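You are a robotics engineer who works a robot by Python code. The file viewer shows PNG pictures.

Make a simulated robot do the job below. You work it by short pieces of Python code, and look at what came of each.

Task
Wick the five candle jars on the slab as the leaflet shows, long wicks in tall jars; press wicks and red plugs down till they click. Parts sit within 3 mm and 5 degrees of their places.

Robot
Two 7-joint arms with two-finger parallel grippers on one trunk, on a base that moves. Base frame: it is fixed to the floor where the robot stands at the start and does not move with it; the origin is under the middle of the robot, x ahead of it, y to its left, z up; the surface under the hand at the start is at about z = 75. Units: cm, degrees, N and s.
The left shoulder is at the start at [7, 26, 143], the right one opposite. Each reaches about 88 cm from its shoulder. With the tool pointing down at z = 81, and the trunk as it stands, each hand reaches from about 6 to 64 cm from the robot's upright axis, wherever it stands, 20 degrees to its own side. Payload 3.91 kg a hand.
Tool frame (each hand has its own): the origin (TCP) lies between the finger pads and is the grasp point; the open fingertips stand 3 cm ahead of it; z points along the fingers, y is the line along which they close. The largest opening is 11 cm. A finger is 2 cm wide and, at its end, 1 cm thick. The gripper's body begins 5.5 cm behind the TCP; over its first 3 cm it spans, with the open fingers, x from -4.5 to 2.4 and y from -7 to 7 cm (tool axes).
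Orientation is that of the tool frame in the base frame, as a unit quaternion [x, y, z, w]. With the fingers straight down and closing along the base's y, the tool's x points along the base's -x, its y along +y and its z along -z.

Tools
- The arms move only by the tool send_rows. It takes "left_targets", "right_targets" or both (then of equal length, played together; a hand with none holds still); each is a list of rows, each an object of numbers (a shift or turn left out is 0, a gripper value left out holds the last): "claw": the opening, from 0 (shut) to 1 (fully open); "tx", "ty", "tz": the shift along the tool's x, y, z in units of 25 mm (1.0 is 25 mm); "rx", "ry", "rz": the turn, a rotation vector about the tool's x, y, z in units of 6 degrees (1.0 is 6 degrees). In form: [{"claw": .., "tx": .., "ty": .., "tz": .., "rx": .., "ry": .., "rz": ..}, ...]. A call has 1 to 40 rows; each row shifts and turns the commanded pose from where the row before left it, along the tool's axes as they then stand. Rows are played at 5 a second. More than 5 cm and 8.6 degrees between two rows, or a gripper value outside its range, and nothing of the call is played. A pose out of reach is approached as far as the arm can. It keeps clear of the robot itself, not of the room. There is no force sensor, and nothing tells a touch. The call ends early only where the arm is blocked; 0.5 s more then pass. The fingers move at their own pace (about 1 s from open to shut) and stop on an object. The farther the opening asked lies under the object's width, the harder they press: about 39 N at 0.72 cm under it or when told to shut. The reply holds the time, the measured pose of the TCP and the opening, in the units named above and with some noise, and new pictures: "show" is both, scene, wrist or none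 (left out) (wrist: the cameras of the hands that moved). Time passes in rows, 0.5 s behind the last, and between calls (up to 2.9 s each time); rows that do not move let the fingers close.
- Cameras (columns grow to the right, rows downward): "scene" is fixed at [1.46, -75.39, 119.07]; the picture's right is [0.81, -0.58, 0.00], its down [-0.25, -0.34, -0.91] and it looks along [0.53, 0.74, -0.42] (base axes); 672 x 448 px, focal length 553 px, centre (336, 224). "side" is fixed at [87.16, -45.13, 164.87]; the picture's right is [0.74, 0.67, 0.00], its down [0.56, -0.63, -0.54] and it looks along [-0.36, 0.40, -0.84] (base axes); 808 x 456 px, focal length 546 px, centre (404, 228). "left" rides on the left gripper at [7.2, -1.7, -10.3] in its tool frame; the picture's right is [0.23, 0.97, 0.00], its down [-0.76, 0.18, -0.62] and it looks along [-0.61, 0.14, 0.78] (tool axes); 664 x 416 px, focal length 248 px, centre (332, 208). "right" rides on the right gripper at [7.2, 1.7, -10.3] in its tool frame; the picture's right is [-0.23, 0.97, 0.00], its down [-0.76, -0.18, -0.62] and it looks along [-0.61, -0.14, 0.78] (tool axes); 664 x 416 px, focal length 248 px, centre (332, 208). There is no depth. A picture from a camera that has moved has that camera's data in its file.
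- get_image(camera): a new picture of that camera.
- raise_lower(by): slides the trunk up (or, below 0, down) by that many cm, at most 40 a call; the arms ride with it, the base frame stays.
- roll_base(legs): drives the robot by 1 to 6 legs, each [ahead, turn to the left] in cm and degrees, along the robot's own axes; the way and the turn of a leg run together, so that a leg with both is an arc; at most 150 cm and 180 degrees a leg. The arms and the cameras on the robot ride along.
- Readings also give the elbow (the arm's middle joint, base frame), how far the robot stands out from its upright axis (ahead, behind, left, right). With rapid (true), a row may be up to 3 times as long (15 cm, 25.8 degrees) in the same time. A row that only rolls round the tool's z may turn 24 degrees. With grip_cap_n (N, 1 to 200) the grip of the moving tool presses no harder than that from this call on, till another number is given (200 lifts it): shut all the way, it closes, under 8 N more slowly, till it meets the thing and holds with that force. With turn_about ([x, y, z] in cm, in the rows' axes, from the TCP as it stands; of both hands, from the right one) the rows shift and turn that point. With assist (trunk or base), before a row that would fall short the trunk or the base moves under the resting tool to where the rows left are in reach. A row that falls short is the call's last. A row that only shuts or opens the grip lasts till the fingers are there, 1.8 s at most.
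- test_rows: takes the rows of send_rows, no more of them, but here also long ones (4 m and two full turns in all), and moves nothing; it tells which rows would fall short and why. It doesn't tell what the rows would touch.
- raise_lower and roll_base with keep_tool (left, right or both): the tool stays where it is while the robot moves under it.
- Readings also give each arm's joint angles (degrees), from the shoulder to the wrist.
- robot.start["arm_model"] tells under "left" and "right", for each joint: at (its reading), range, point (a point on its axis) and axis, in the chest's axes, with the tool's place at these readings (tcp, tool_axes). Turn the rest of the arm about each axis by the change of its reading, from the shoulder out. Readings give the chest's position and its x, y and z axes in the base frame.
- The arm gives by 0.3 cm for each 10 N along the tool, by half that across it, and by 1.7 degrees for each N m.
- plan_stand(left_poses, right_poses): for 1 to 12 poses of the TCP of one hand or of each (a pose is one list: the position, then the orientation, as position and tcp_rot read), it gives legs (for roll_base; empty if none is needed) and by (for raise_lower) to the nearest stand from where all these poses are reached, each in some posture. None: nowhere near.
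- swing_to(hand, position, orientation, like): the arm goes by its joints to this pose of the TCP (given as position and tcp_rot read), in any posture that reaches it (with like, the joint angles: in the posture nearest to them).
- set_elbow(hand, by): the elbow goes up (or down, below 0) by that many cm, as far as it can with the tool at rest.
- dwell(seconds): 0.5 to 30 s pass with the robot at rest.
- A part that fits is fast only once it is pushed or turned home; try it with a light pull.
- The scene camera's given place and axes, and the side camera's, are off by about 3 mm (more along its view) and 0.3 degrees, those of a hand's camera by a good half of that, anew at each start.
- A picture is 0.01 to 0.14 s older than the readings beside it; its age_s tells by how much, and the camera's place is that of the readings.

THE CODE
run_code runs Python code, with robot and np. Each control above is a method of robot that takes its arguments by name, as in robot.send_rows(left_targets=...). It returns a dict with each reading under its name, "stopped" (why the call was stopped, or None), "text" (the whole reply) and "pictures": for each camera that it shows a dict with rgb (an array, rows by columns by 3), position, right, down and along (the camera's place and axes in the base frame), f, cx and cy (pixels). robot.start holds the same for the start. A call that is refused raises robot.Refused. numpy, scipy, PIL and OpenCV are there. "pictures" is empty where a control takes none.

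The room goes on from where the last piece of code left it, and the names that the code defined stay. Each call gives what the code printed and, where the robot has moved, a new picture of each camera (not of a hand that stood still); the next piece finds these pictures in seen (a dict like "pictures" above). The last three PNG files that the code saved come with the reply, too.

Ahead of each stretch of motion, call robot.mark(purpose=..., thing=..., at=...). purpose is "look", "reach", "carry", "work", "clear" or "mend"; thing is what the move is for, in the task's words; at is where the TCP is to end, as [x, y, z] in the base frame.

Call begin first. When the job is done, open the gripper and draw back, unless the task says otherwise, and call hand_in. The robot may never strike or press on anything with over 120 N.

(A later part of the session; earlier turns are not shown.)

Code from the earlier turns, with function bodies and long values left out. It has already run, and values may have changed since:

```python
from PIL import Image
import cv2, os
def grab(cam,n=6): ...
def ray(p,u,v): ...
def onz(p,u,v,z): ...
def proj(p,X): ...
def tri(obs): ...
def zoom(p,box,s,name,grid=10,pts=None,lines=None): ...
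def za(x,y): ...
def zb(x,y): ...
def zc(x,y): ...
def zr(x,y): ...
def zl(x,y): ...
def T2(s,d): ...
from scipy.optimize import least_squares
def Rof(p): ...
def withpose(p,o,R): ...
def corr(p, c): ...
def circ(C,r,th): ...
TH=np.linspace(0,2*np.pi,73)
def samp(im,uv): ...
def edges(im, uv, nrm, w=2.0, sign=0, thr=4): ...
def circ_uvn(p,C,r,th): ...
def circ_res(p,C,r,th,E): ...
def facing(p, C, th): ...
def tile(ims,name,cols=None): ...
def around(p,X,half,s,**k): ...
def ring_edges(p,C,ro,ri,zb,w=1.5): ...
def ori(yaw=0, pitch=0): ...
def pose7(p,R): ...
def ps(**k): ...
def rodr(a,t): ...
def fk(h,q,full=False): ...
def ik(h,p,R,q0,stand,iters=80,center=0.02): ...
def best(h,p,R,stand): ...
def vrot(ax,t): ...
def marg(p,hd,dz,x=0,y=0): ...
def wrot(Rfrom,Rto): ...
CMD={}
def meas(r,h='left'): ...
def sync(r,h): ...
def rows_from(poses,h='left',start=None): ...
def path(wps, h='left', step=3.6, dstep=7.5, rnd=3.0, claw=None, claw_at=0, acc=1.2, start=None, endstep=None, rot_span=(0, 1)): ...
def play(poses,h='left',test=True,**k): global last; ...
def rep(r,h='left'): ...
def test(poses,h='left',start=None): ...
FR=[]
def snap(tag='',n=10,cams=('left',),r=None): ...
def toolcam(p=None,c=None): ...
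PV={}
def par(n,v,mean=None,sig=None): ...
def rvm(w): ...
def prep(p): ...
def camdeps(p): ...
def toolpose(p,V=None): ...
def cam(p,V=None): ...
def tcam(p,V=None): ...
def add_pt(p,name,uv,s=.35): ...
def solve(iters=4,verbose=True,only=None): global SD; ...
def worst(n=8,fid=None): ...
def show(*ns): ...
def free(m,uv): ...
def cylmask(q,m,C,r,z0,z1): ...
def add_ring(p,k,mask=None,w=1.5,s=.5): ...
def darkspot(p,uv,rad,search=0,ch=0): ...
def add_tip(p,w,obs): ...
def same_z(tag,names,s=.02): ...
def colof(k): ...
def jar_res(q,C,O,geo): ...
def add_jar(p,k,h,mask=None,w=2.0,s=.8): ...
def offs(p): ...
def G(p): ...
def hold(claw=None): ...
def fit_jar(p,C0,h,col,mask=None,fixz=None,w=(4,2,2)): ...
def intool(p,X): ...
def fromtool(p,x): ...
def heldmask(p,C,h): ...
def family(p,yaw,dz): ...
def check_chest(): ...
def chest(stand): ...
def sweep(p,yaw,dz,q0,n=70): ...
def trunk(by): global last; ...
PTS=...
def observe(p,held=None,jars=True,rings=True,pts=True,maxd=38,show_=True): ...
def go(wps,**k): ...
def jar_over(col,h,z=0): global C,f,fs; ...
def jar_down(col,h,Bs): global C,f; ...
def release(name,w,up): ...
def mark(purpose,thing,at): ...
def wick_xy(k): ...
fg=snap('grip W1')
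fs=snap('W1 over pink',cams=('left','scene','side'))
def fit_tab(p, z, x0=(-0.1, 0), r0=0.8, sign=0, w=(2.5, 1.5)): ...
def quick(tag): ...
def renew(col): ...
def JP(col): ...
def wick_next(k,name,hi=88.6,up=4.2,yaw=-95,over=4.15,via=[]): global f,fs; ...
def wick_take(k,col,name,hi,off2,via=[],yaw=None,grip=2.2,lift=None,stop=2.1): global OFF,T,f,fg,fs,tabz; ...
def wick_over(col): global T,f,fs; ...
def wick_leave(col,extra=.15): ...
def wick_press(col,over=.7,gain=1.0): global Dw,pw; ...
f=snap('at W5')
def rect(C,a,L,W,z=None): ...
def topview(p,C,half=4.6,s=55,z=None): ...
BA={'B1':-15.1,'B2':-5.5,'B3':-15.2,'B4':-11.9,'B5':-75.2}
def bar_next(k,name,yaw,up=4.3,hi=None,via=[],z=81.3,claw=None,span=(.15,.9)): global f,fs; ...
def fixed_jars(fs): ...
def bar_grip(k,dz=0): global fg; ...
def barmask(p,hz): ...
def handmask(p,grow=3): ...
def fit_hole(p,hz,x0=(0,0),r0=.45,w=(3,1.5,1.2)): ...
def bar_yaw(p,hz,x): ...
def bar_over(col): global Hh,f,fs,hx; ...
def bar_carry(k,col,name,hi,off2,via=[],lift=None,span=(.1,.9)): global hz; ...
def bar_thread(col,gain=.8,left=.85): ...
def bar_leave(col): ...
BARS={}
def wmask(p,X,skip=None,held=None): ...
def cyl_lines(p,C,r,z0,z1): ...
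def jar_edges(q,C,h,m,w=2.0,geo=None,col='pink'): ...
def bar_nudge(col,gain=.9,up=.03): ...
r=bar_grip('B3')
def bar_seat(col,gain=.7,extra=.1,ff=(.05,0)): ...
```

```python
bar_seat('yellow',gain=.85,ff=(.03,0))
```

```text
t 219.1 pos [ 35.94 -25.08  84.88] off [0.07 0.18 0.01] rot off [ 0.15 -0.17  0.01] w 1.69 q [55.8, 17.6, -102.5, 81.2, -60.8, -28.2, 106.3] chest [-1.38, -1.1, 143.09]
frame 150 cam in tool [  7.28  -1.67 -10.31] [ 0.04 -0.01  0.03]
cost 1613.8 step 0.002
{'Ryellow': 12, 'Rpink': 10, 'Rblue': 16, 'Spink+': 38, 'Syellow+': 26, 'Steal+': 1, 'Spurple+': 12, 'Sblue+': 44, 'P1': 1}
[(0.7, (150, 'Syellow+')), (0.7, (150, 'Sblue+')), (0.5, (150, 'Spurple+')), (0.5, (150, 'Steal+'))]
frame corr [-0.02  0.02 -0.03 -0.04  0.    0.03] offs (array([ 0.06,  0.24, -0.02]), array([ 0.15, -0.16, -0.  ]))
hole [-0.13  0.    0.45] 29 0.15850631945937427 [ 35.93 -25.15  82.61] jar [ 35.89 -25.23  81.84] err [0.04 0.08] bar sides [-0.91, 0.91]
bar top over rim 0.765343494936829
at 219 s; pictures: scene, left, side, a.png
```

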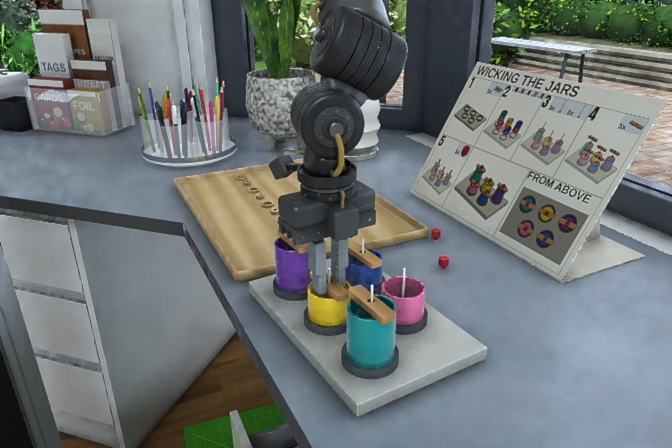

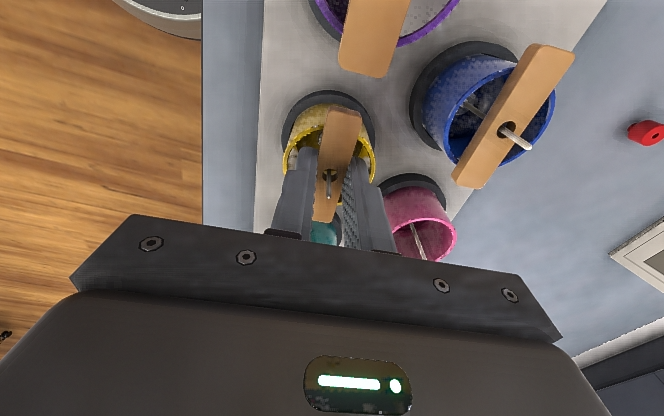

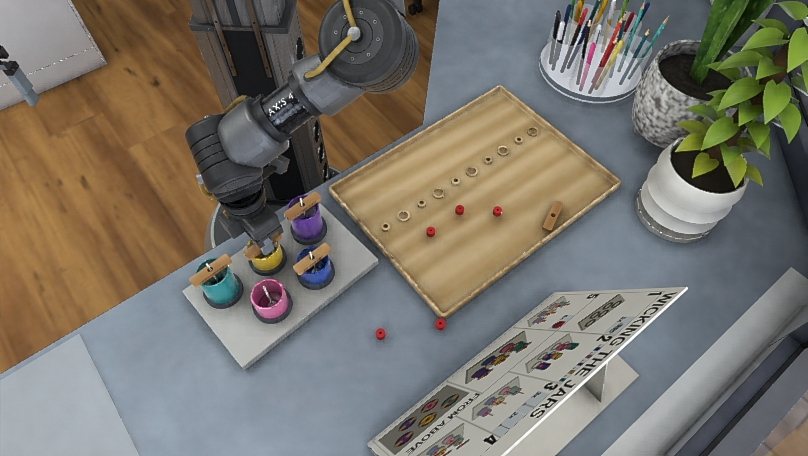

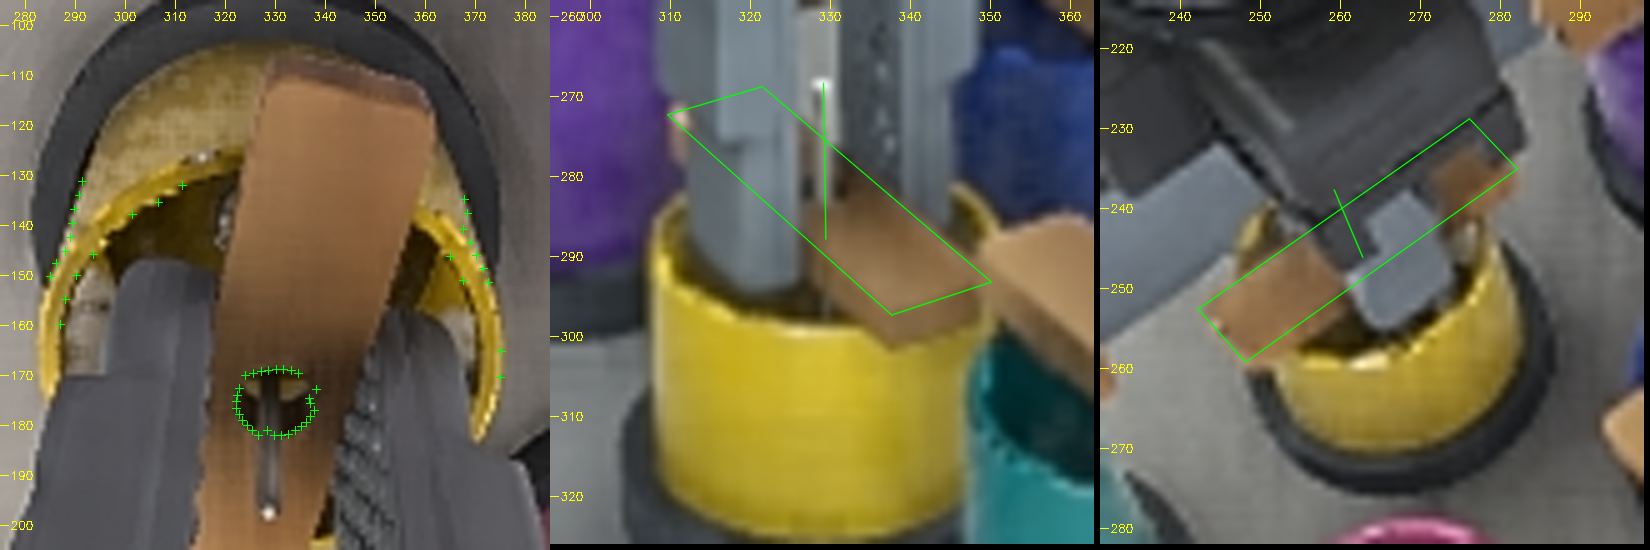

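```python
def bar_leave(col):
    release('bar on the %s jar'%col,2.35,4);BARS[col]=True
bar_leave('yellow')
OFF=np.array([-.03,.2,-.18])
bar_next('B5','bar for the pink jar',BA['B5'],up=5.2,hi=85,claw=2.6,via=[[49,-15,90]],span=(.2,.92))
im=topview(f,PV['B5'],s=70,z=76.45)
for sg in(-1,1):
    u=np.array([np.cos(np.radians(-75.2)),np.sin(np.radians(-75.2)),0]);v=np.array([-u[1],u[0],0])
    q=((PV['B5']-rect(PV['B5']+v*sg*1.87,-75.2,2,1.05))[:,[1,0]]+4.6)*70
    cv2.polylines(im,[(q*16).astype(np.int32)],False,(0,255,0),1,cv2.LINE_AA,4)
im2=topview(FR[67],PV['B5'],s=70,z=76.45);im3=topview(fs['side'],PV['B5'],s=70,z=76.45)
for I in (im2,im3):
  for sg in(-1,1):
    q=((PV['B5']-rect(PV['B5']+v*sg*1.87,-75.2,2,1.05))[:,[1,0]]+4.6)*70
    cv2.polylines(I,[(q*16).astype(np.int32)],False,(0,255,0),1,cv2.LINE_AA,4)
tile([im,im2],'b.png')
```

```text
t 219.6 pos [ 35.91 -24.96  84.8 ] off [ 0.04  0.3  -0.07] rot off [ 0.32 -0.18 -0.16] w 2.31 q [55.7, 17.5, -102.6, 81.1, -60.8, -28.3, 106.4] chest [-1.37, -1.11, 143.08]
t 224.2 pos [68.74 18.49 81.38] off [-0.44  0.19 -0.1 ] rot off [ 0.11 -0.23 -0.26] w 2.61 q [37.6, 64.0, -103.9, 56.3, -25.3, 10.6, 68.0] chest [-1.38, -1.02, 143.1]
frame 153 cam in tool [  7.32  -1.65 -10.35] [ 0.01 -0.02 -0.01]
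cost 1614.1 step 0.0
{'P4': 1, 'P5': 1, 'B5': 1}
[(0.3, (153, 'B5')), (0.2, (153, 'P5')), (0.1, (153, 'P4'))]
frame corr [ 0.04 -0.01  0.01 -0.   -0.02  0.  ] offs (array([-0.39,  0.23, -0.07]), array([ 0.12, -0.22, -0.28]))
hole in tool [-0.12  0.32  4.73]
at 224 s; pictures: scene, left, side, a.png, b.png
```

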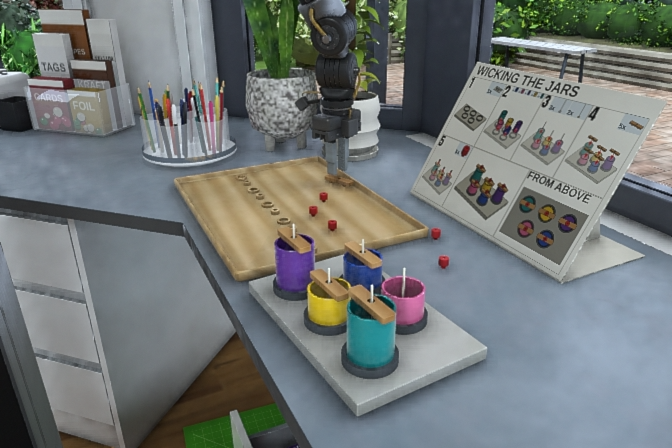

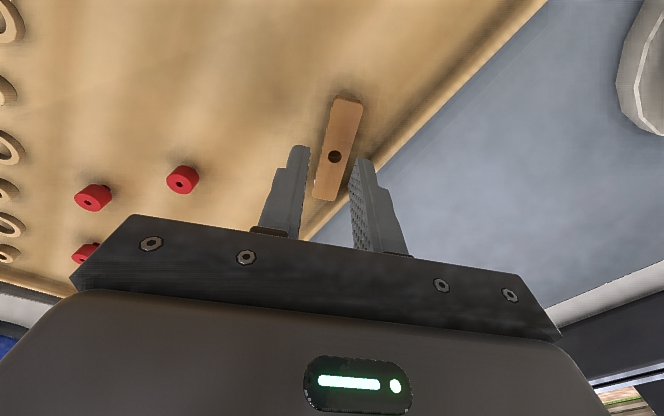

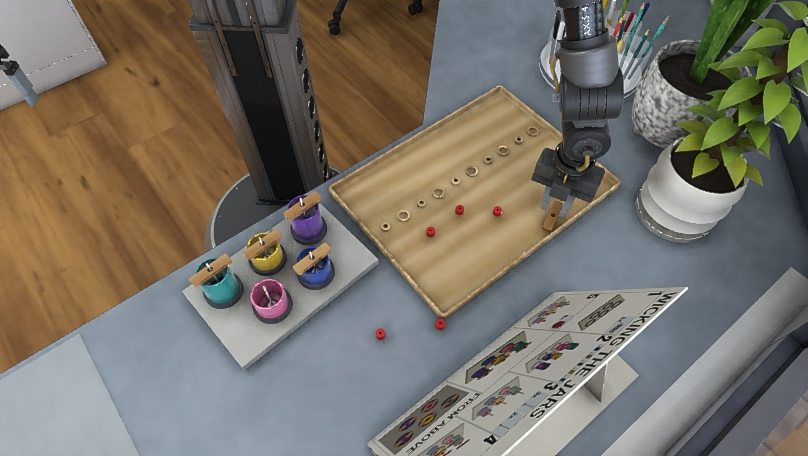

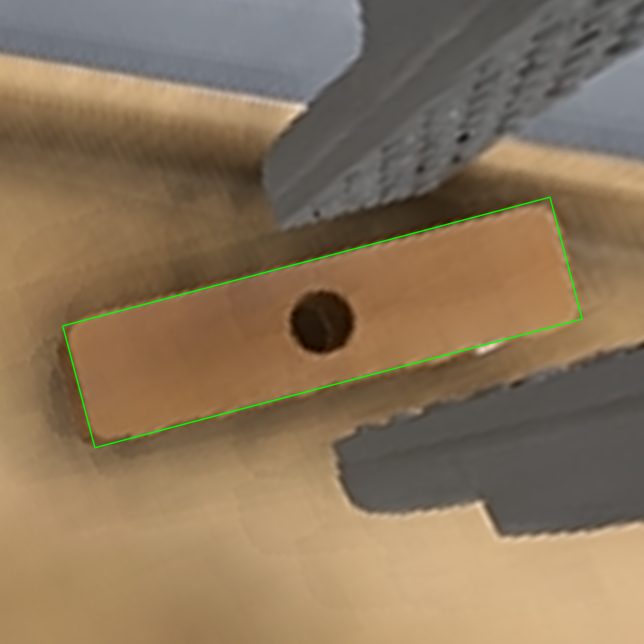

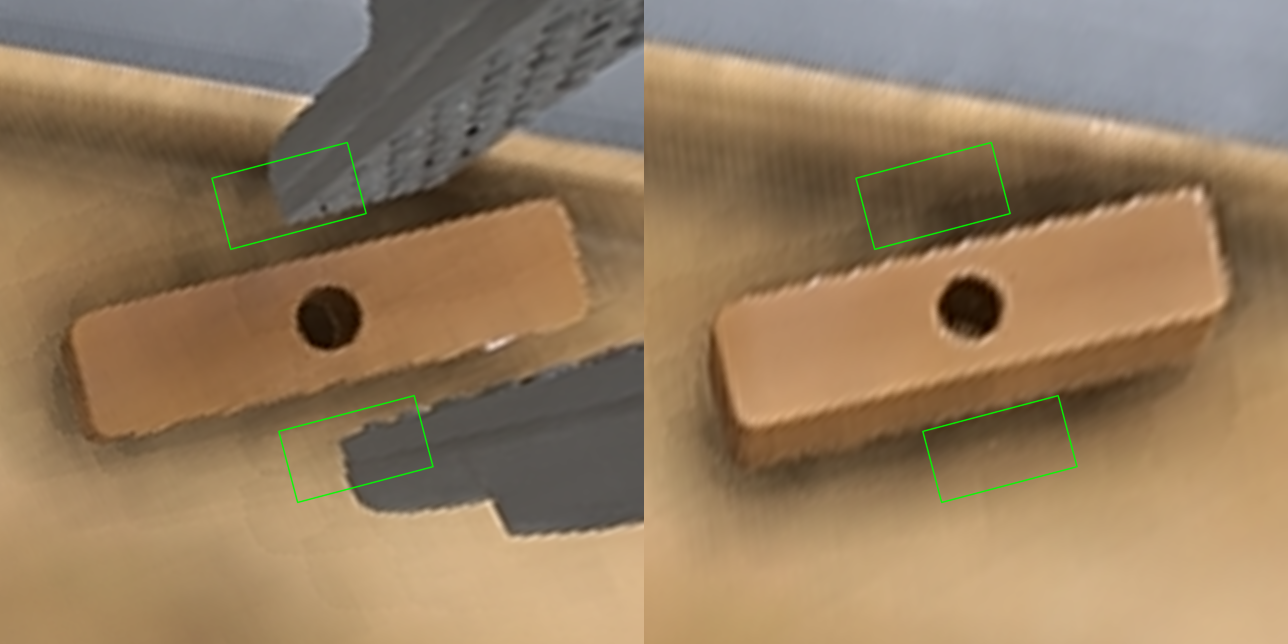

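```python
OFF=np.array([-.28,.22,-.1])
r=bar_grip('B5',dz=.03);assert 1.6<r['left_gripper_width']<1.9
bar_carry('B5','pink','bar for the pink jar',88.9,np.array([-.08,.2,-.12]),lift=5,via=[[52,-21,89.3]],span=(.12,.8))
```

```text
t 226.4 pos [69.13 18.27 78.99] off [-0.29 -0.01 -0.14] rot off [ 0.04 -0.32 -0.17] w 1.71 q [36.2, 59.2, -107.0, 48.4, -21.7, 14.6, 69.8] chest [-1.36, -1.06, 143.08]
frame 156 cam in tool [  7.37  -1.71 -10.3 ] [-0.19  0.06  0.09]
hole in tool [0.15 0.06 2.3 ]
t 231.2 pos [ 43.61 -30.53  88.87] off [-0.1   0.43 -0.15] rot off [ 0.24 -0.09  0.08] w 1.71 q [62.8, 17.0, -99.6, 69.4, -63.7, -17.7, 96.9] chest [-1.3, -1.09, 143.08]
frame 157 cam in tool [  7.26  -1.68 -10.39] [-0.02 -0.05  0.04]
cost 1673.8 step 0.001
{'Rteal': 19, 'Ryellow': 7, 'Rpink': 13, 'Rblue': 1, 'Spink+': 28, 'Syellow+': 43, 'Steal+': 54, 'Sblue+': 13, 'P1': 1}
[(0.8, (157, 'Sblue+')), (0.6, (157, 'Syellow+')), (0.6, (157, 'Steal+')), (0.6, (157, 'P1'))]
frame corr [-0.06  0.02 -0.06 -0.15 -0.1  -0.1 ] offs (array([-0.16,  0.47, -0.16]), array([ 0.09, -0.18, -0.06]))
hole [ 0.07 -0.01  0.44] 21 0.06836235122819329 [ 43.56 -30.42  86.55] jar [ 43.63 -30.76  81.84] err [-0.07  0.35] bar sides [-0.95, 0.91]
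at 231 s; pictures: scene, left, side, a.png
```

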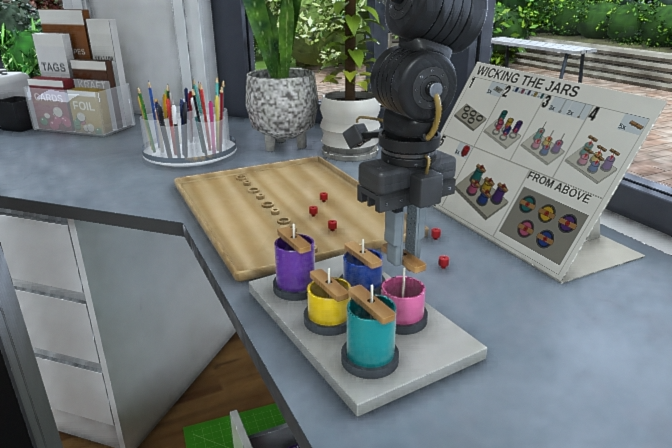

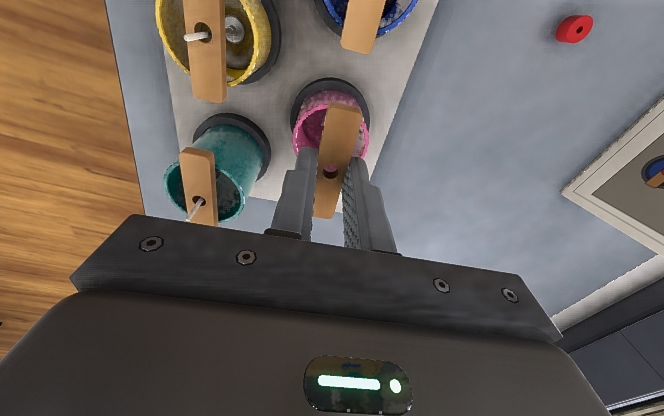

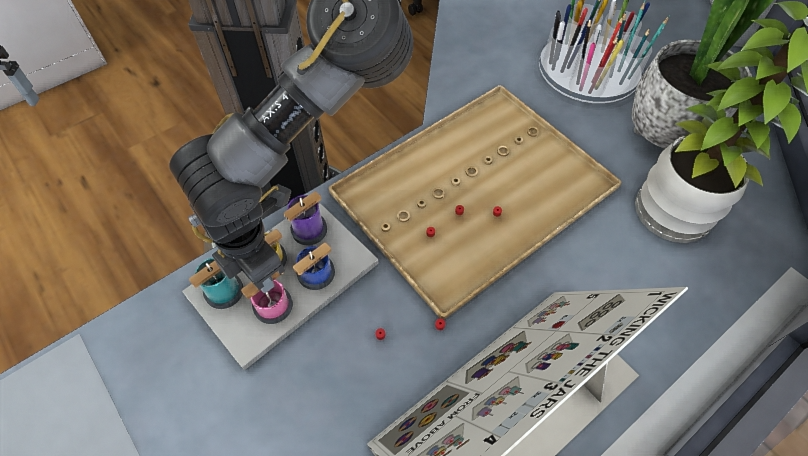

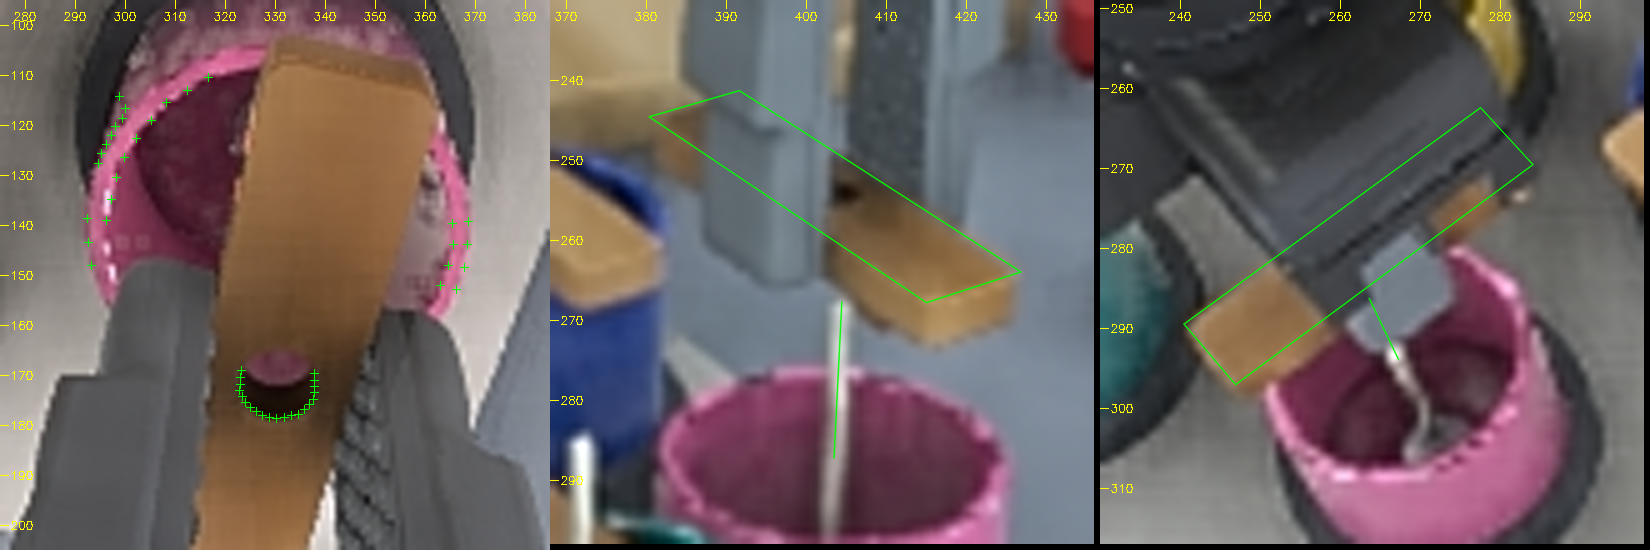

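```python
bar_thread('pink',gain=.75)
if np.linalg.norm(Hh[:2]-JP('pink')[:2])<.15: bar_seat('pink',ff=(.03,0))
```

```text
t 232.7 pos [ 43.78 -31.    85.89] off [ 0.01  0.22 -0.06] rot off [ 0.24 -0.09  0.08] w 1.71 q [60.3, 14.3, -100.8, 61.5, -59.8, -16.3, 92.1] chest [-1.31, -1.09, 143.07]
frame 160 cam in tool [  7.34  -1.66 -10.26] [-0.06  0.1   0.  ]
cost 1721.8 step 0.001
{'Rteal': 18, 'Ryellow': 9, 'Rpink': 14, 'Spink+': 31, 'Syellow+': 37, 'Steal+': 27, 'Sblue+': 7, 'P1': 1}
[(0.8, (160, 'Sblue+')), (0.8, (160, 'Spink+')), (0.7, (160, 'Syellow+')), (0.6, (160, 'Steal+'))]
frame corr [-0.03  0.   -0.01 -0.09 -0.02 -0.05] offs (array([ 0.01,  0.28, -0.1 ]), array([ 0.14, -0.15,  0.05]))
hole [ 0.06 -0.01  0.44] 26 0.18357314223946303 [ 43.78 -30.87  83.55] jar [ 43.63 -30.76  81.84] err [ 0.15 -0.11] bar sides [-0.95, 0.9]
at 233 s; pictures: scene, left, side, a.png
```

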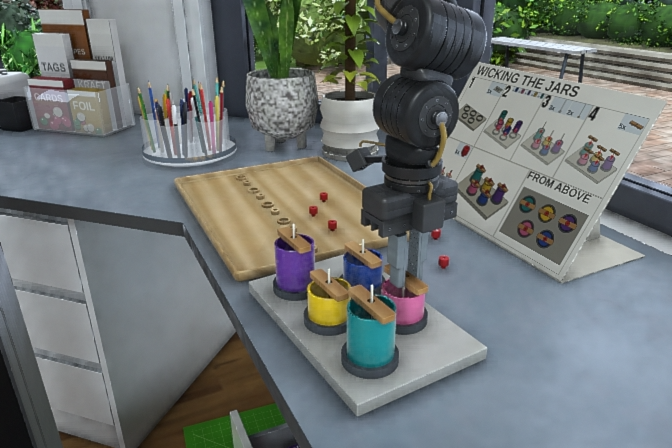

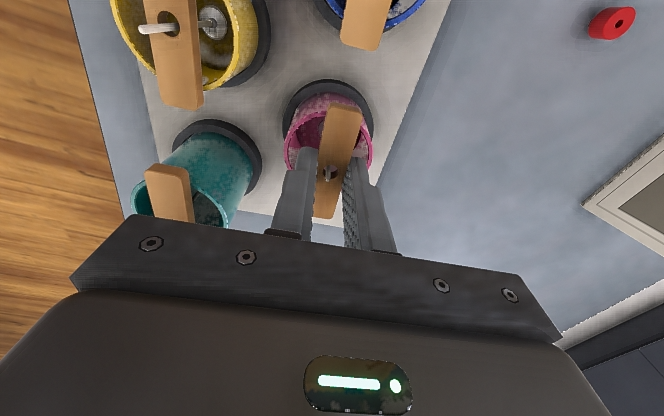

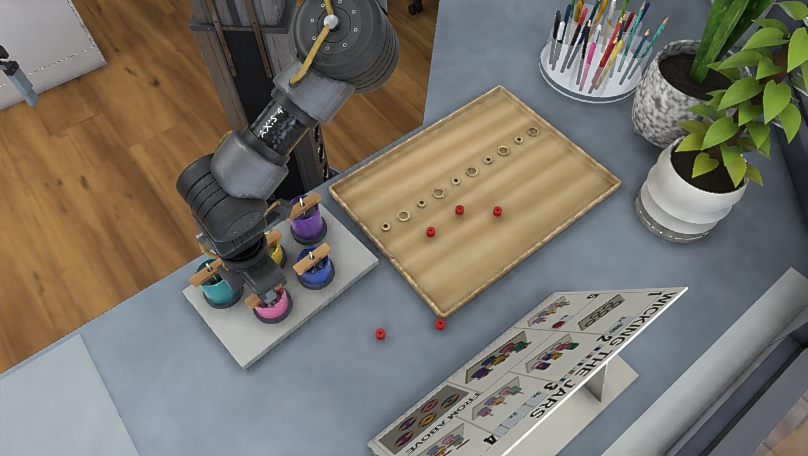

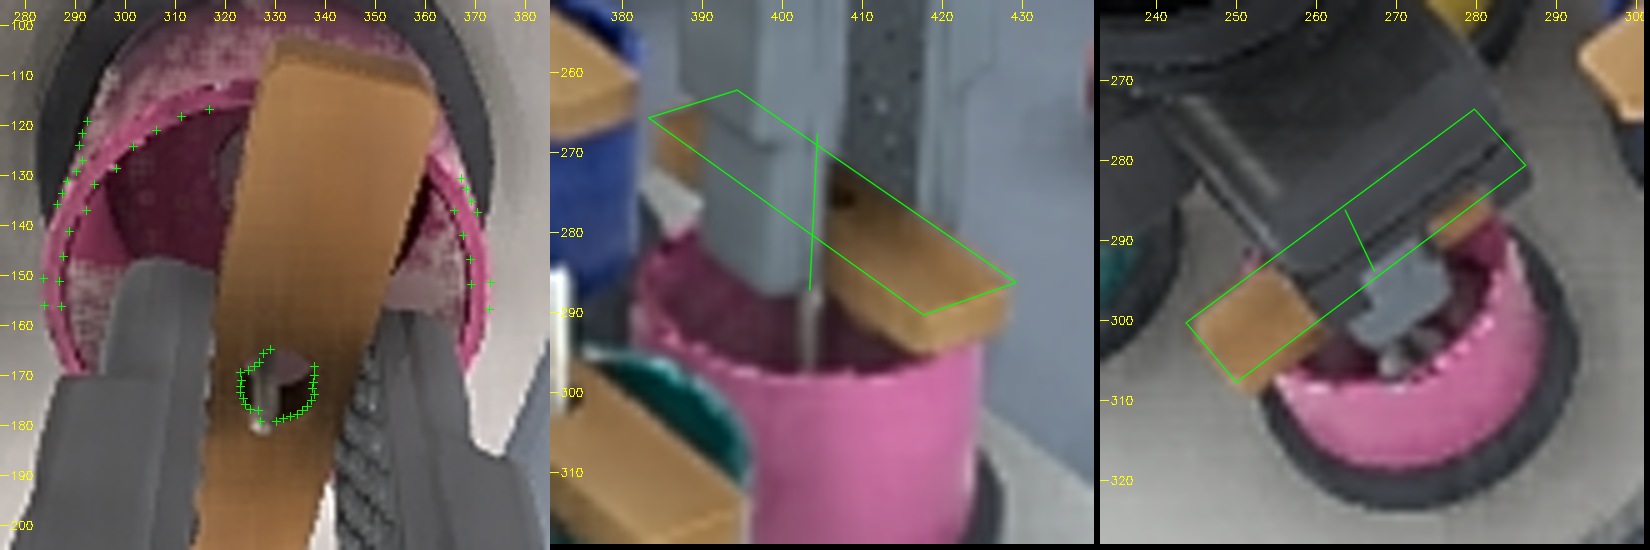

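```python
bar_seat('pink',gain=.7,ff=(0,0))
```

```text
t 233.8 pos [ 43.75 -31.1   84.94] off [0.09 0.04 0.  ] rot off [ 0.08 -0.08  0.08] w 1.71 q [59.5, 13.7, -101.1, 59.6, -58.6, -15.9, 90.9] chest [-1.48, -0.99, 143.09]
frame 163 cam in tool [  7.43  -1.75 -10.23] [-0.06  0.13  0.14]
cost 1760.0 step 0.003
{'Rteal': 16, 'Ryellow': 9, 'Rpink': 14, 'Spink+': 33, 'Syellow+': 36, 'Steal+': 20, 'Sblue+': 7, 'P1': 1}
[(0.7, (163, 'Spink+')), (0.7, (163, 'Sblue+')), (0.7, (163, 'Syellow+')), (0.6, (163, 'Steal+'))]
frame corr [-0.04  0.08  0.08 -0.03  0.06 -0.01] offs (array([0.04, 0.23, 0.05]), array([ 0.05, -0.12,  0.04]))
hole [ 0.07 -0.01  0.45] 29 0.167453166110856 [ 43.7  -30.83  82.69] jar [ 43.63 -30.76  81.84] err [ 0.07 -0.07] bar sides [-0.91, 0.9]
bar top over rim 0.8465180502253844
at 234 s; pictures: scene, left, side, a.png
```

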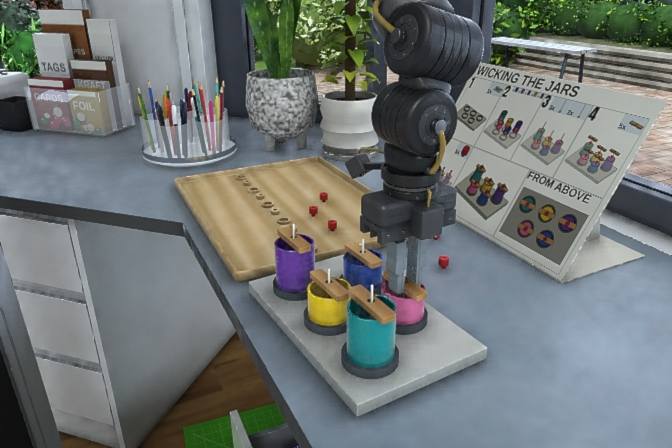

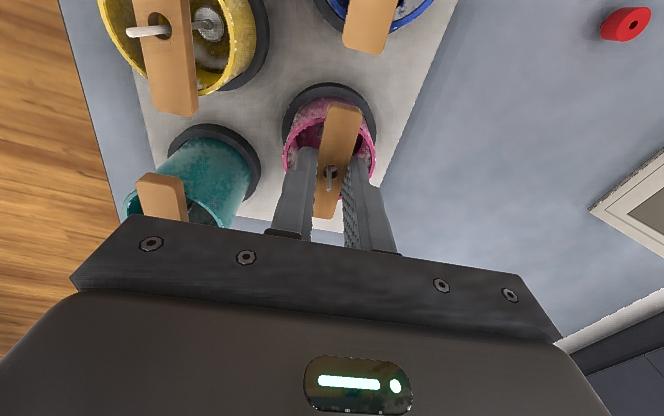

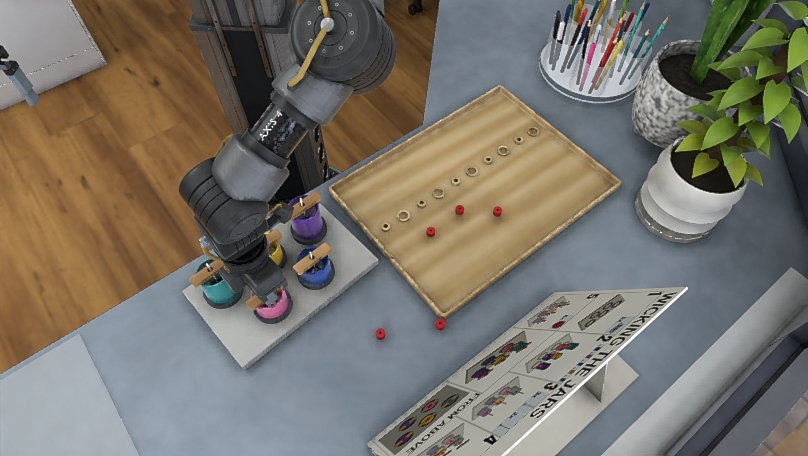

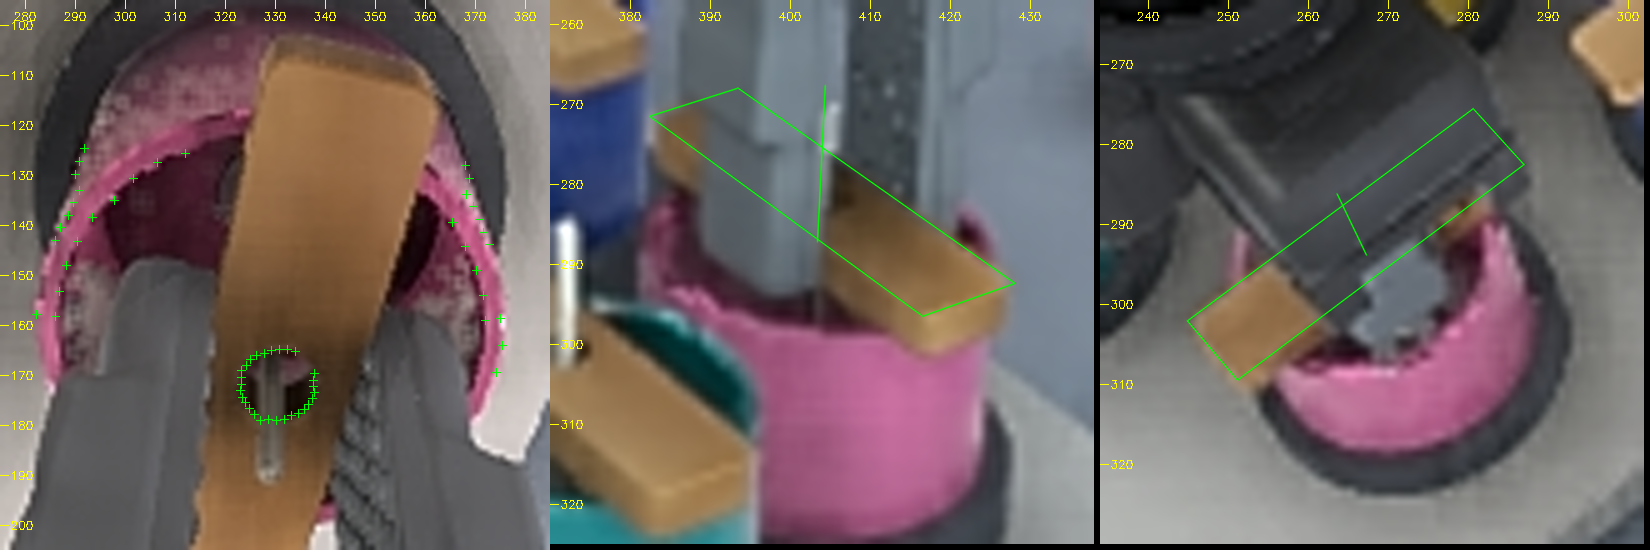

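```python
show('P1','P2','P3','P4','P5')
ims=[topview(FR[111],PV['P3'],half=1.2,s=200),topview(FR[108],PV['P3'],half=1.2,s=200),topview(FR[111],PV['P4'],half=1.2,s=200)]
g=cam(fs['scene']);P=PV['P1']
ims.append(around(g,P-[0,0,1],12,20,lines=[proj(g,circ(P,.9,TH)),proj(g,circ(P-[0,0,1.2],.9,TH)),proj(g,circ([P[0],P[1],74.87],.4,TH))]))
ims.append(zoom(FR[22],(590,245,660,305),7,None,grid=0))
g=cam(FR[153]);P=PV['P4']
ims.append(around(g,P-[0,0,1],30,8,lines=[proj(g,circ(P,.9,TH)),proj(g,circ(P-[0,0,1.2],.9,TH)),proj(g,circ([P[0],P[1],75.35],.4,TH))]))
tile(ims,'a.png',3)
```

```text
P1 [60.862, -21.695, 76.68] +- [0.02 0.02 0.06]
P2 [67.367, -13.444, 76.68] +- [0.03 0.02 0.06]
P3 [53.95, -0.402, 77.193] +- [0.02 0.02 0.07]
P4 [54.859, 7.246, 77.189] +- [0.02 0.02 0.06]
P5 [60.527, 11.954, 77.195] +- [0.02 0.02 0.06]
at 234 s; pictures: a.png
```

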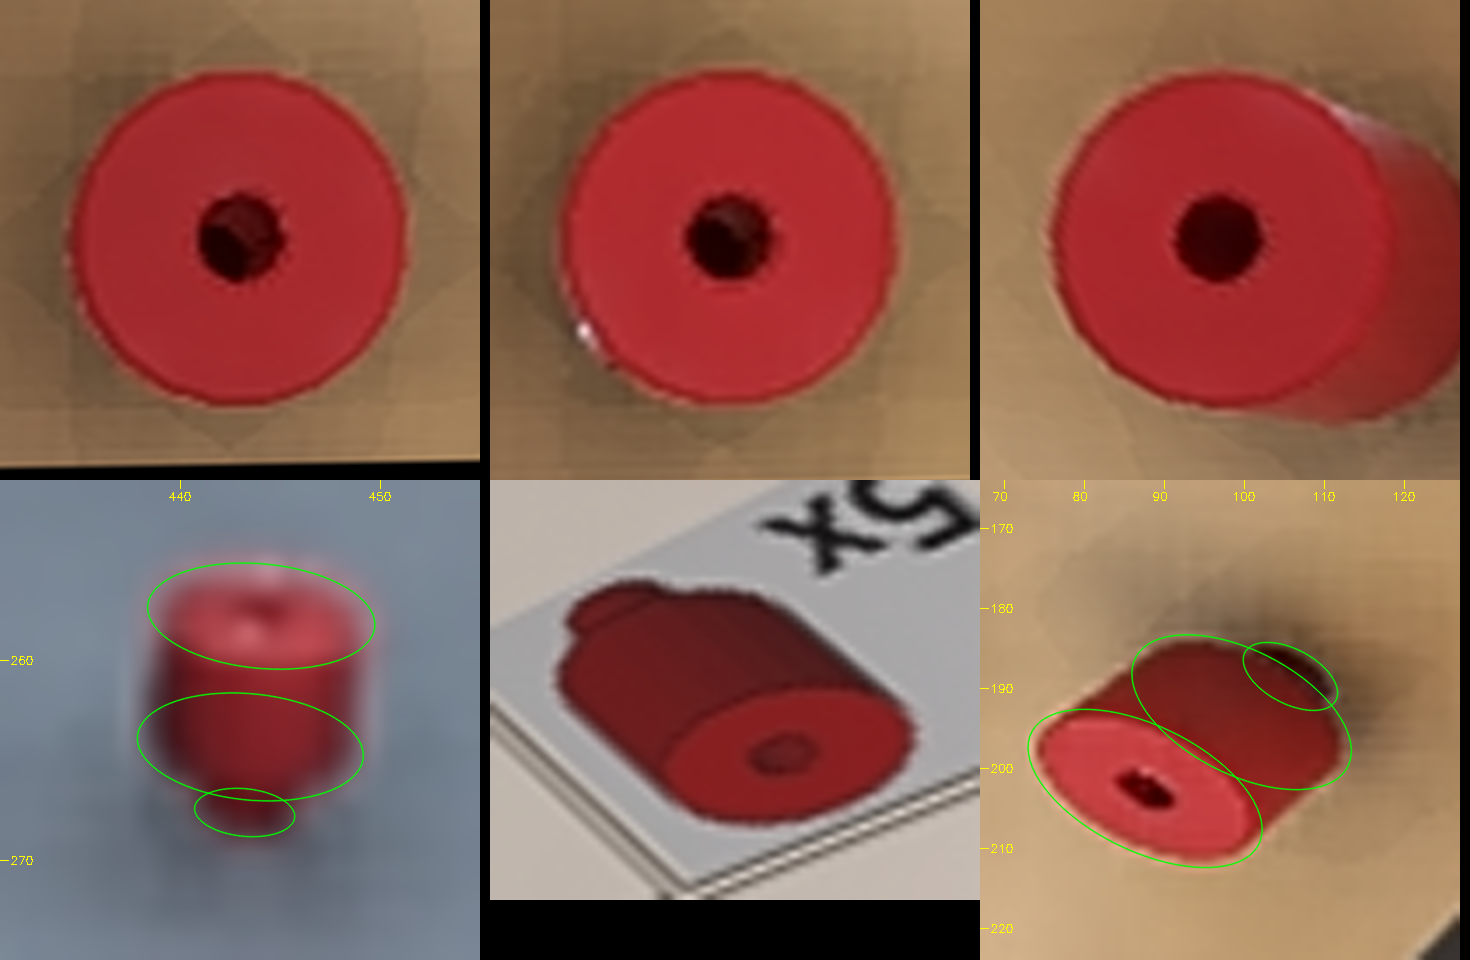

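```python
OFF=np.array([-.12,.15,-.15]);W=PV['P1'].copy();p0=CMD['left'][0]
Pa=go([p0+[0,0,4.6],G([W[0],W[1],87]),(G([W[0],W[1],78.8]),ori(-95))],rnd=2)
print(test(Pa))
W2=PV['P2'];Pb=go([p0+[0,0,4.6],G([W2[0],W2[1],87]),(G([W2[0],W2[1],78.8]),ori(-55))],rnd=2);print(test(Pb))
im=topview(FR[14],PV['P2'],s=70,z=76.5)
for sg in(-1,1):
    u=np.array([np.cos(np.radians(-55)),np.sin(np.radians(-55)),0]);v=np.array([-u[1],u[0],0])
    q=((PV['P2']-rect(PV['P2']+v*sg*1.65,-55,2,1.6))[:,[1,0]]+4.6)*70
    cv2.polylines(im,[(q*16).astype(np.int32)],False,(0,255,0),1,cv2.LINE_AA,4)
Image.fromarray(im).save('a.png')
```

```text
every row is in reach
every row is in reach
at 234 s; pictures: scene, side, a.png
```

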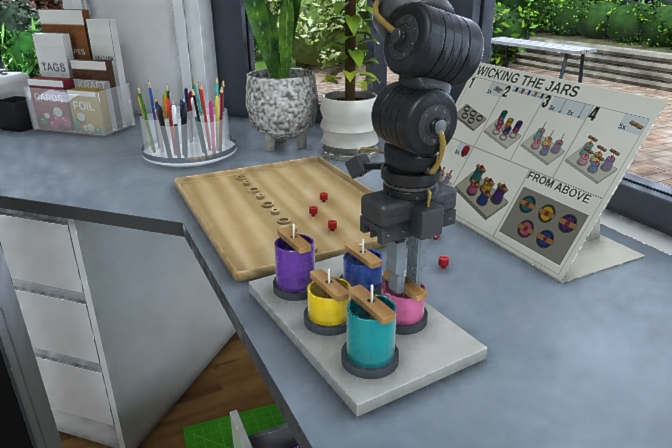

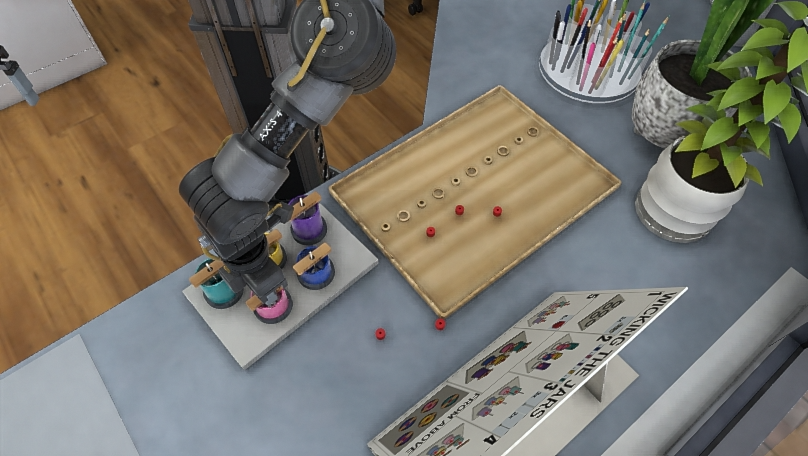

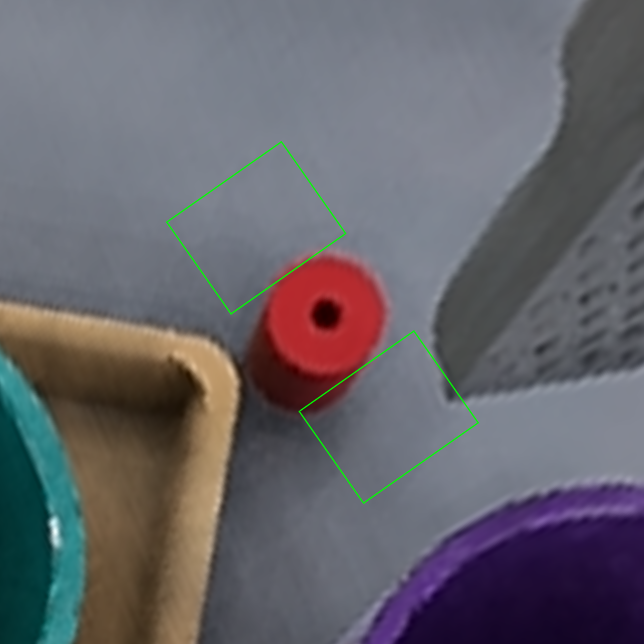

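```python
PTOP={'P1':76.72,'P2':76.72,'P3':77.22,'P4':77.22,'P5':77.22}
def plug_next(k,name,yaw,up=4.6,hi=85,via=[],span=(.15,.9),claw=2.9):
    global fs,f
    W=PV[k].copy();p0=CMD['left'][0]
    P2_=go([p0+[0,0,up]]+[G(v) for v in via]+[G([W[0],W[1],hi]),(G([W[0],W[1],PTOP[k]+4.0]),ori(yaw))],rnd=2.0,rot_span=span,claw=claw,claw_at=.25,dstep=8.2,acc=1.0)
    t=test(P2_);assert 'every' in t,t
    mark('reach',name,[W[0],W[1],PTOP[k]+2.1])
    r=play(P2_)
    fs=snap('over '+k,cams=('left','scene','side'));f=fs['left']
    observe(f);print('plug in tool',intool(f,PV[k]))
    g=cam(f);zoom(g,(290,120,375,205),7,'a.png',lines=[proj(g,circ(PV[k],r,TH)) for r in(.22,.85)])
bar_leave('pink')
plug_next('P1','red plug for the pink jar',-95,via=[[50,-27.5,89.3]])
```

```text
t 234.3 pos [ 43.67 -30.71  84.72] off [ 0.01  0.43 -0.22] rot off [ 0.23 -0.25  0.08] w 2.32 q [59.3, 13.8, -101.1, 59.7, -58.5, -16.1, 90.9] chest [-1.29, -0.99, 143.05]
t 237.6 pos [ 60.86 -21.83  80.85] off [-0.12  0.01 -0.02] rot off [ 0.06 -0.41  0.06] w 2.9 q [56.7, 21.0, -106.3, 34.4, -48.1, 3.7, 66.0] chest [-1.36, -1.06, 143.12]
frame 166 cam in tool [  7.3   -1.67 -10.3 ] [-0.09 -0.    0.01]
cost 1765.4 step 0.001
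{'Rteal': 1, 'Rpink': 10, 'Rblue': 17, 'Spink+': 6, 'Steal+': 1, 'Sblue+': 15, 'P1': 1, 'P2': 1}
[(0.5, (166, 'Rteal')), (0.5, (166, 'P2')), (0.4, (166, 'Steal+')), (0.4, (166, 'Sblue+'))]
frame corr [-0.03  0.06  0.03  0.02  0.01  0.02] offs (array([-0.14,  0.11,  0.02]), array([ 0.05, -0.4 ,  0.05]))
plug in tool [ 0.03 -0.01  4.21]
at 238 s; pictures: scene, left, side, a.png
```

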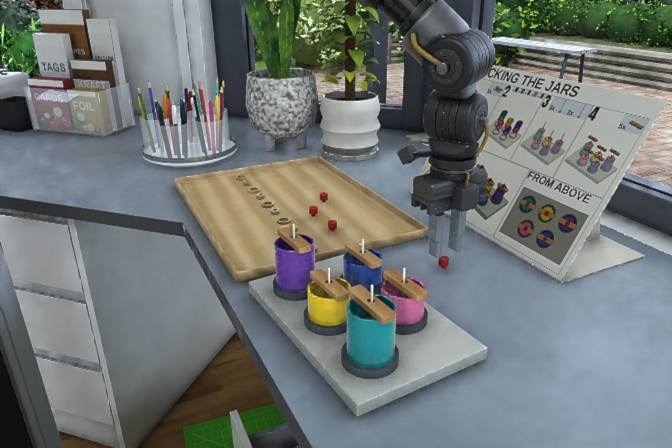

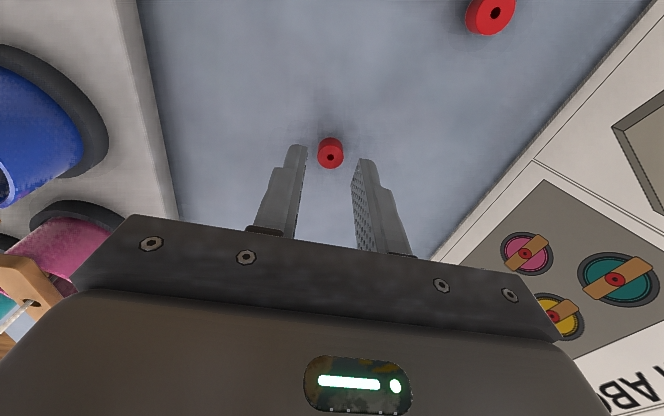

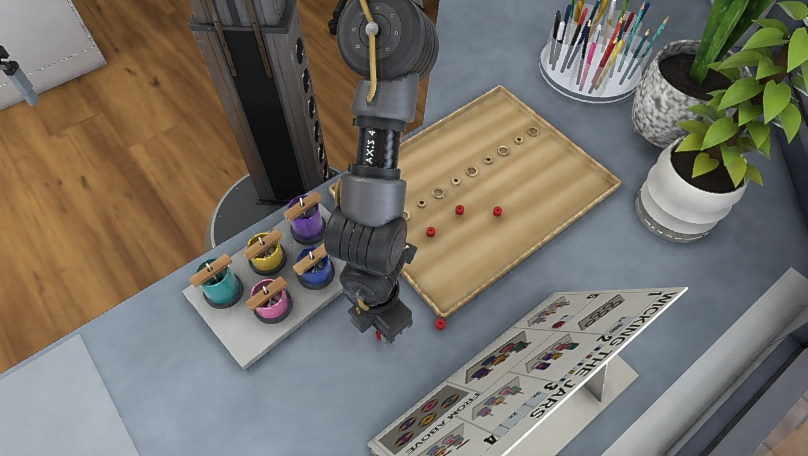

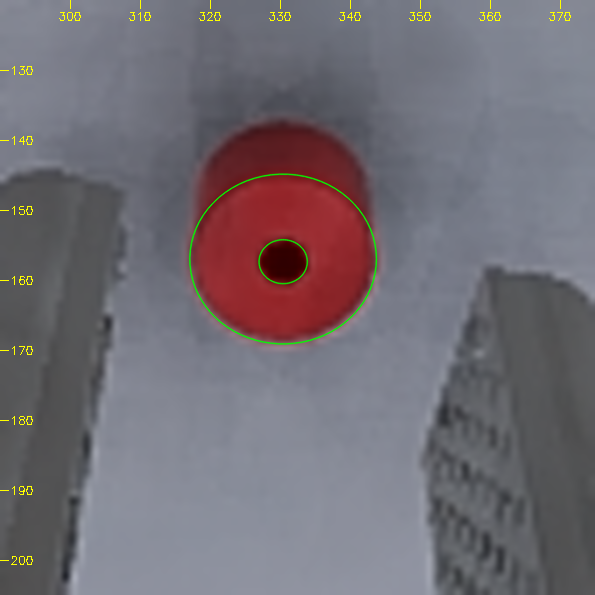

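```python
def plug_grip(k):
    global fg,pz,pin
    W=PV[k].copy();tg=G([W[0],W[1],PV[k][2]+2.12]);Rr=CMD['left'][1]
    r=play(path([tg],step=1.1))
    fg=snap('at '+k);observe(fg,show_=False);pin=intool(fg,PV[k]);print('plug in tool',pin)
    if abs(pin[1])>.15:
        r=play([(CMD['left'][0]+toolpose(fg)[1]@[0,pin[1],0],Rr,None)])
    r=play(hold(0),grip_cap_n=38);assert 1.4<r['left_gripper_width']<1.8,r['left_gripper_width']
    PTS.pop(k);fg=snap('grip '+k);observe(fg,show_=False);pin=intool(fg,PV[k]);pz=pin[2];print('plug in tool',pin,fit_plug(fg,pz))
def fit_plug(p,pz):
    q=tcam(p);uv,cn=darkspot(p,proj(q,[0,0,pz]),3.7,search=5);o,d=ray(q,*uv);x=o+d*(pz-o[2])/d[2]
    # near outline of the head's lower edge, as a check on the lean
    th=np.linspace(-1.0,.6,14);ch=p['f32']@np.array([1,-.5,-.5]);y=x[:2].copy()
    for ww in(3,1.5):
        u,n=circ_uvn(q,[y[0],y[1],pz+1.2],.85,th);E,ok,g=edges(ch,u,n,ww,-1,thr=4)
        s=least_squares(lambda y:circ_res(q,[y[0],y[1],pz+1.2],.85,th[ok],E[ok]),y,loss='cauchy',f_scale=.4);y=s.x
    p.setdefault('E',{})['plug']=np.concatenate([E[ok],uv[None]]);return x,y
def plug_over(col):
    global fs,f,St,px,err
    fs=snap('plug over '+col,cams=('left','scene','side'));f=fs['left'];prep(f)
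    q=tcam(f);m=np.zeros(f['rgb'].shape[:2],np.uint8);f['extra']=cylmask(q,m,[0,0],1.05,pz,pz+1.3)
    observe(f)
    px,lo=fit_plug(f,pz);St=fromtool(f,[px[0],px[1],pz+1.9]);S=JP(col);err=St[:2]-S[:2]
    print('bore',px,'lower edge',lo,'stem end',St,'jar',S,'err',err,'over wick',round(St[2]-S[2]-2.88,2))
    plug_pics(col)
def plug_pics(col):
    S=JP(col);g=cam(f);ims=[zoom(g,(285,110,375,200),6,None,pts=f['E']['plug'],lines=[proj(g,[S+[0,0,.8],S+[0,0,2.88]]),proj(g,circ(S+[0,0,.8],.45,TH))])]
    g=cam(fs['scene']);ims.append(around(g,St,18,15,lines=[proj(g,circ(St,.33,TH)),proj(g,circ(St+[0,0,.7],.85,TH))],pts=[proj(g,S+[0,0,2.88]),proj(g,S+[0,0,.8])]))
    ims.append(around(g,St,18,15));tile(ims,'a.png')
def plug_carry(col,name,hi,off2,via=[],lift=5,yaw=-95,span=(.1,.85),gap=.9):
    S=JP(col);p0=CMD['left'][0];zs=S[2]+2.88+gap+1.9+pz
    W=[p0+[0,0,lift]]+[np.array(v)-off2 for v in via]+[np.array([S[0],S[1],max(hi,zs+1.0)])-off2]
    P=go(W+[(np.array([S[0],S[1],zs])-off2,ori(yaw))],rnd=1.5,step=3.4,acc=.8,rot_span=span,dstep=8.2)
    t=test(P);assert 'every' in t,t
    mark('carry',name,[S[0],S[1],S[2]+2.0+pz])
    r=play(P);plug_over(col)
OFF=np.array([-.14,.11,-.03])
plug_grip('P1')
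plug_carry('pink','red plug for the pink jar',90.5,np.array([-.02,.25,-.1]),lift=7,via=[[51,-27,90.6]])
```

```text
t 238.6 pos [ 61.02 -21.66  78.85] off [0.02 0.15 0.02] rot off [ 0.07 -0.25  0.06] w 2.9 q [53.6, 13.8, -111.2, 18.3, -45.5, 13.1, 63.4] chest [-1.36, -1.05, 143.12]
frame 169 cam in tool [  7.23  -1.79 -10.22] [-0.12  0.09  0.12]
plug in tool [-0.09 -0.06  2.07]
t 239.4 pos [ 60.99 -21.65  78.87] off [-0.01  0.16  0.04] rot off [-0.01 -0.32  0.06] w 1.53 q [53.6, 14.3, -110.3, 19.5, -45.7, 11.9, 63.2] chest [-1.35, -1.05, 143.12]
frame 170 cam in tool [  7.21  -1.78 -10.23] [-0.06  0.1   0.14]
plug in tool [-0.11 -0.05  2.09] (array([-0.1 , -0.01,  2.09]), array([-0.12,  0.01]))
t 243.2 pos [ 43.61 -30.9   89.62] off [-0.04  0.11 -0.1 ] rot off [0.   0.   0.06] w 1.53 q [63.1, 17.1, -98.5, 69.9, -64.7, -18.0, 97.0] chest [-1.37, -1.07, 143.07]
frame 171 cam in tool [  7.28  -1.8  -10.25] [-0.03  0.07  0.09]
cost 1821.0 step 0.0
{'Rteal': 19, 'Ryellow': 8, 'Rpink': 14, 'Spink+': 49, 'Syellow+': 39, 'Steal+': 55, 'Sblue+': 11}
[(0.6, (171, 'Syellow+')), (0.6, (171, 'Sblue+')), (0.6, (171, 'Steal+')), (0.5, (171, 'Spink+'))]
frame corr [-0.03  0.02 -0.06 -0.1  -0.03 -0.06] offs (array([-0.11,  0.17, -0.18]), array([-0.09, -0.08, -0.04]))
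bore [-0.08 -0.    2.09] lower edge [-0.14  0.01] stem end [ 43.53 -30.93  85.54] jar [ 43.63 -30.76  81.85] err [-0.09 -0.16] over wick 0.81
at 243 s; pictures: scene, left, side, a.png
```

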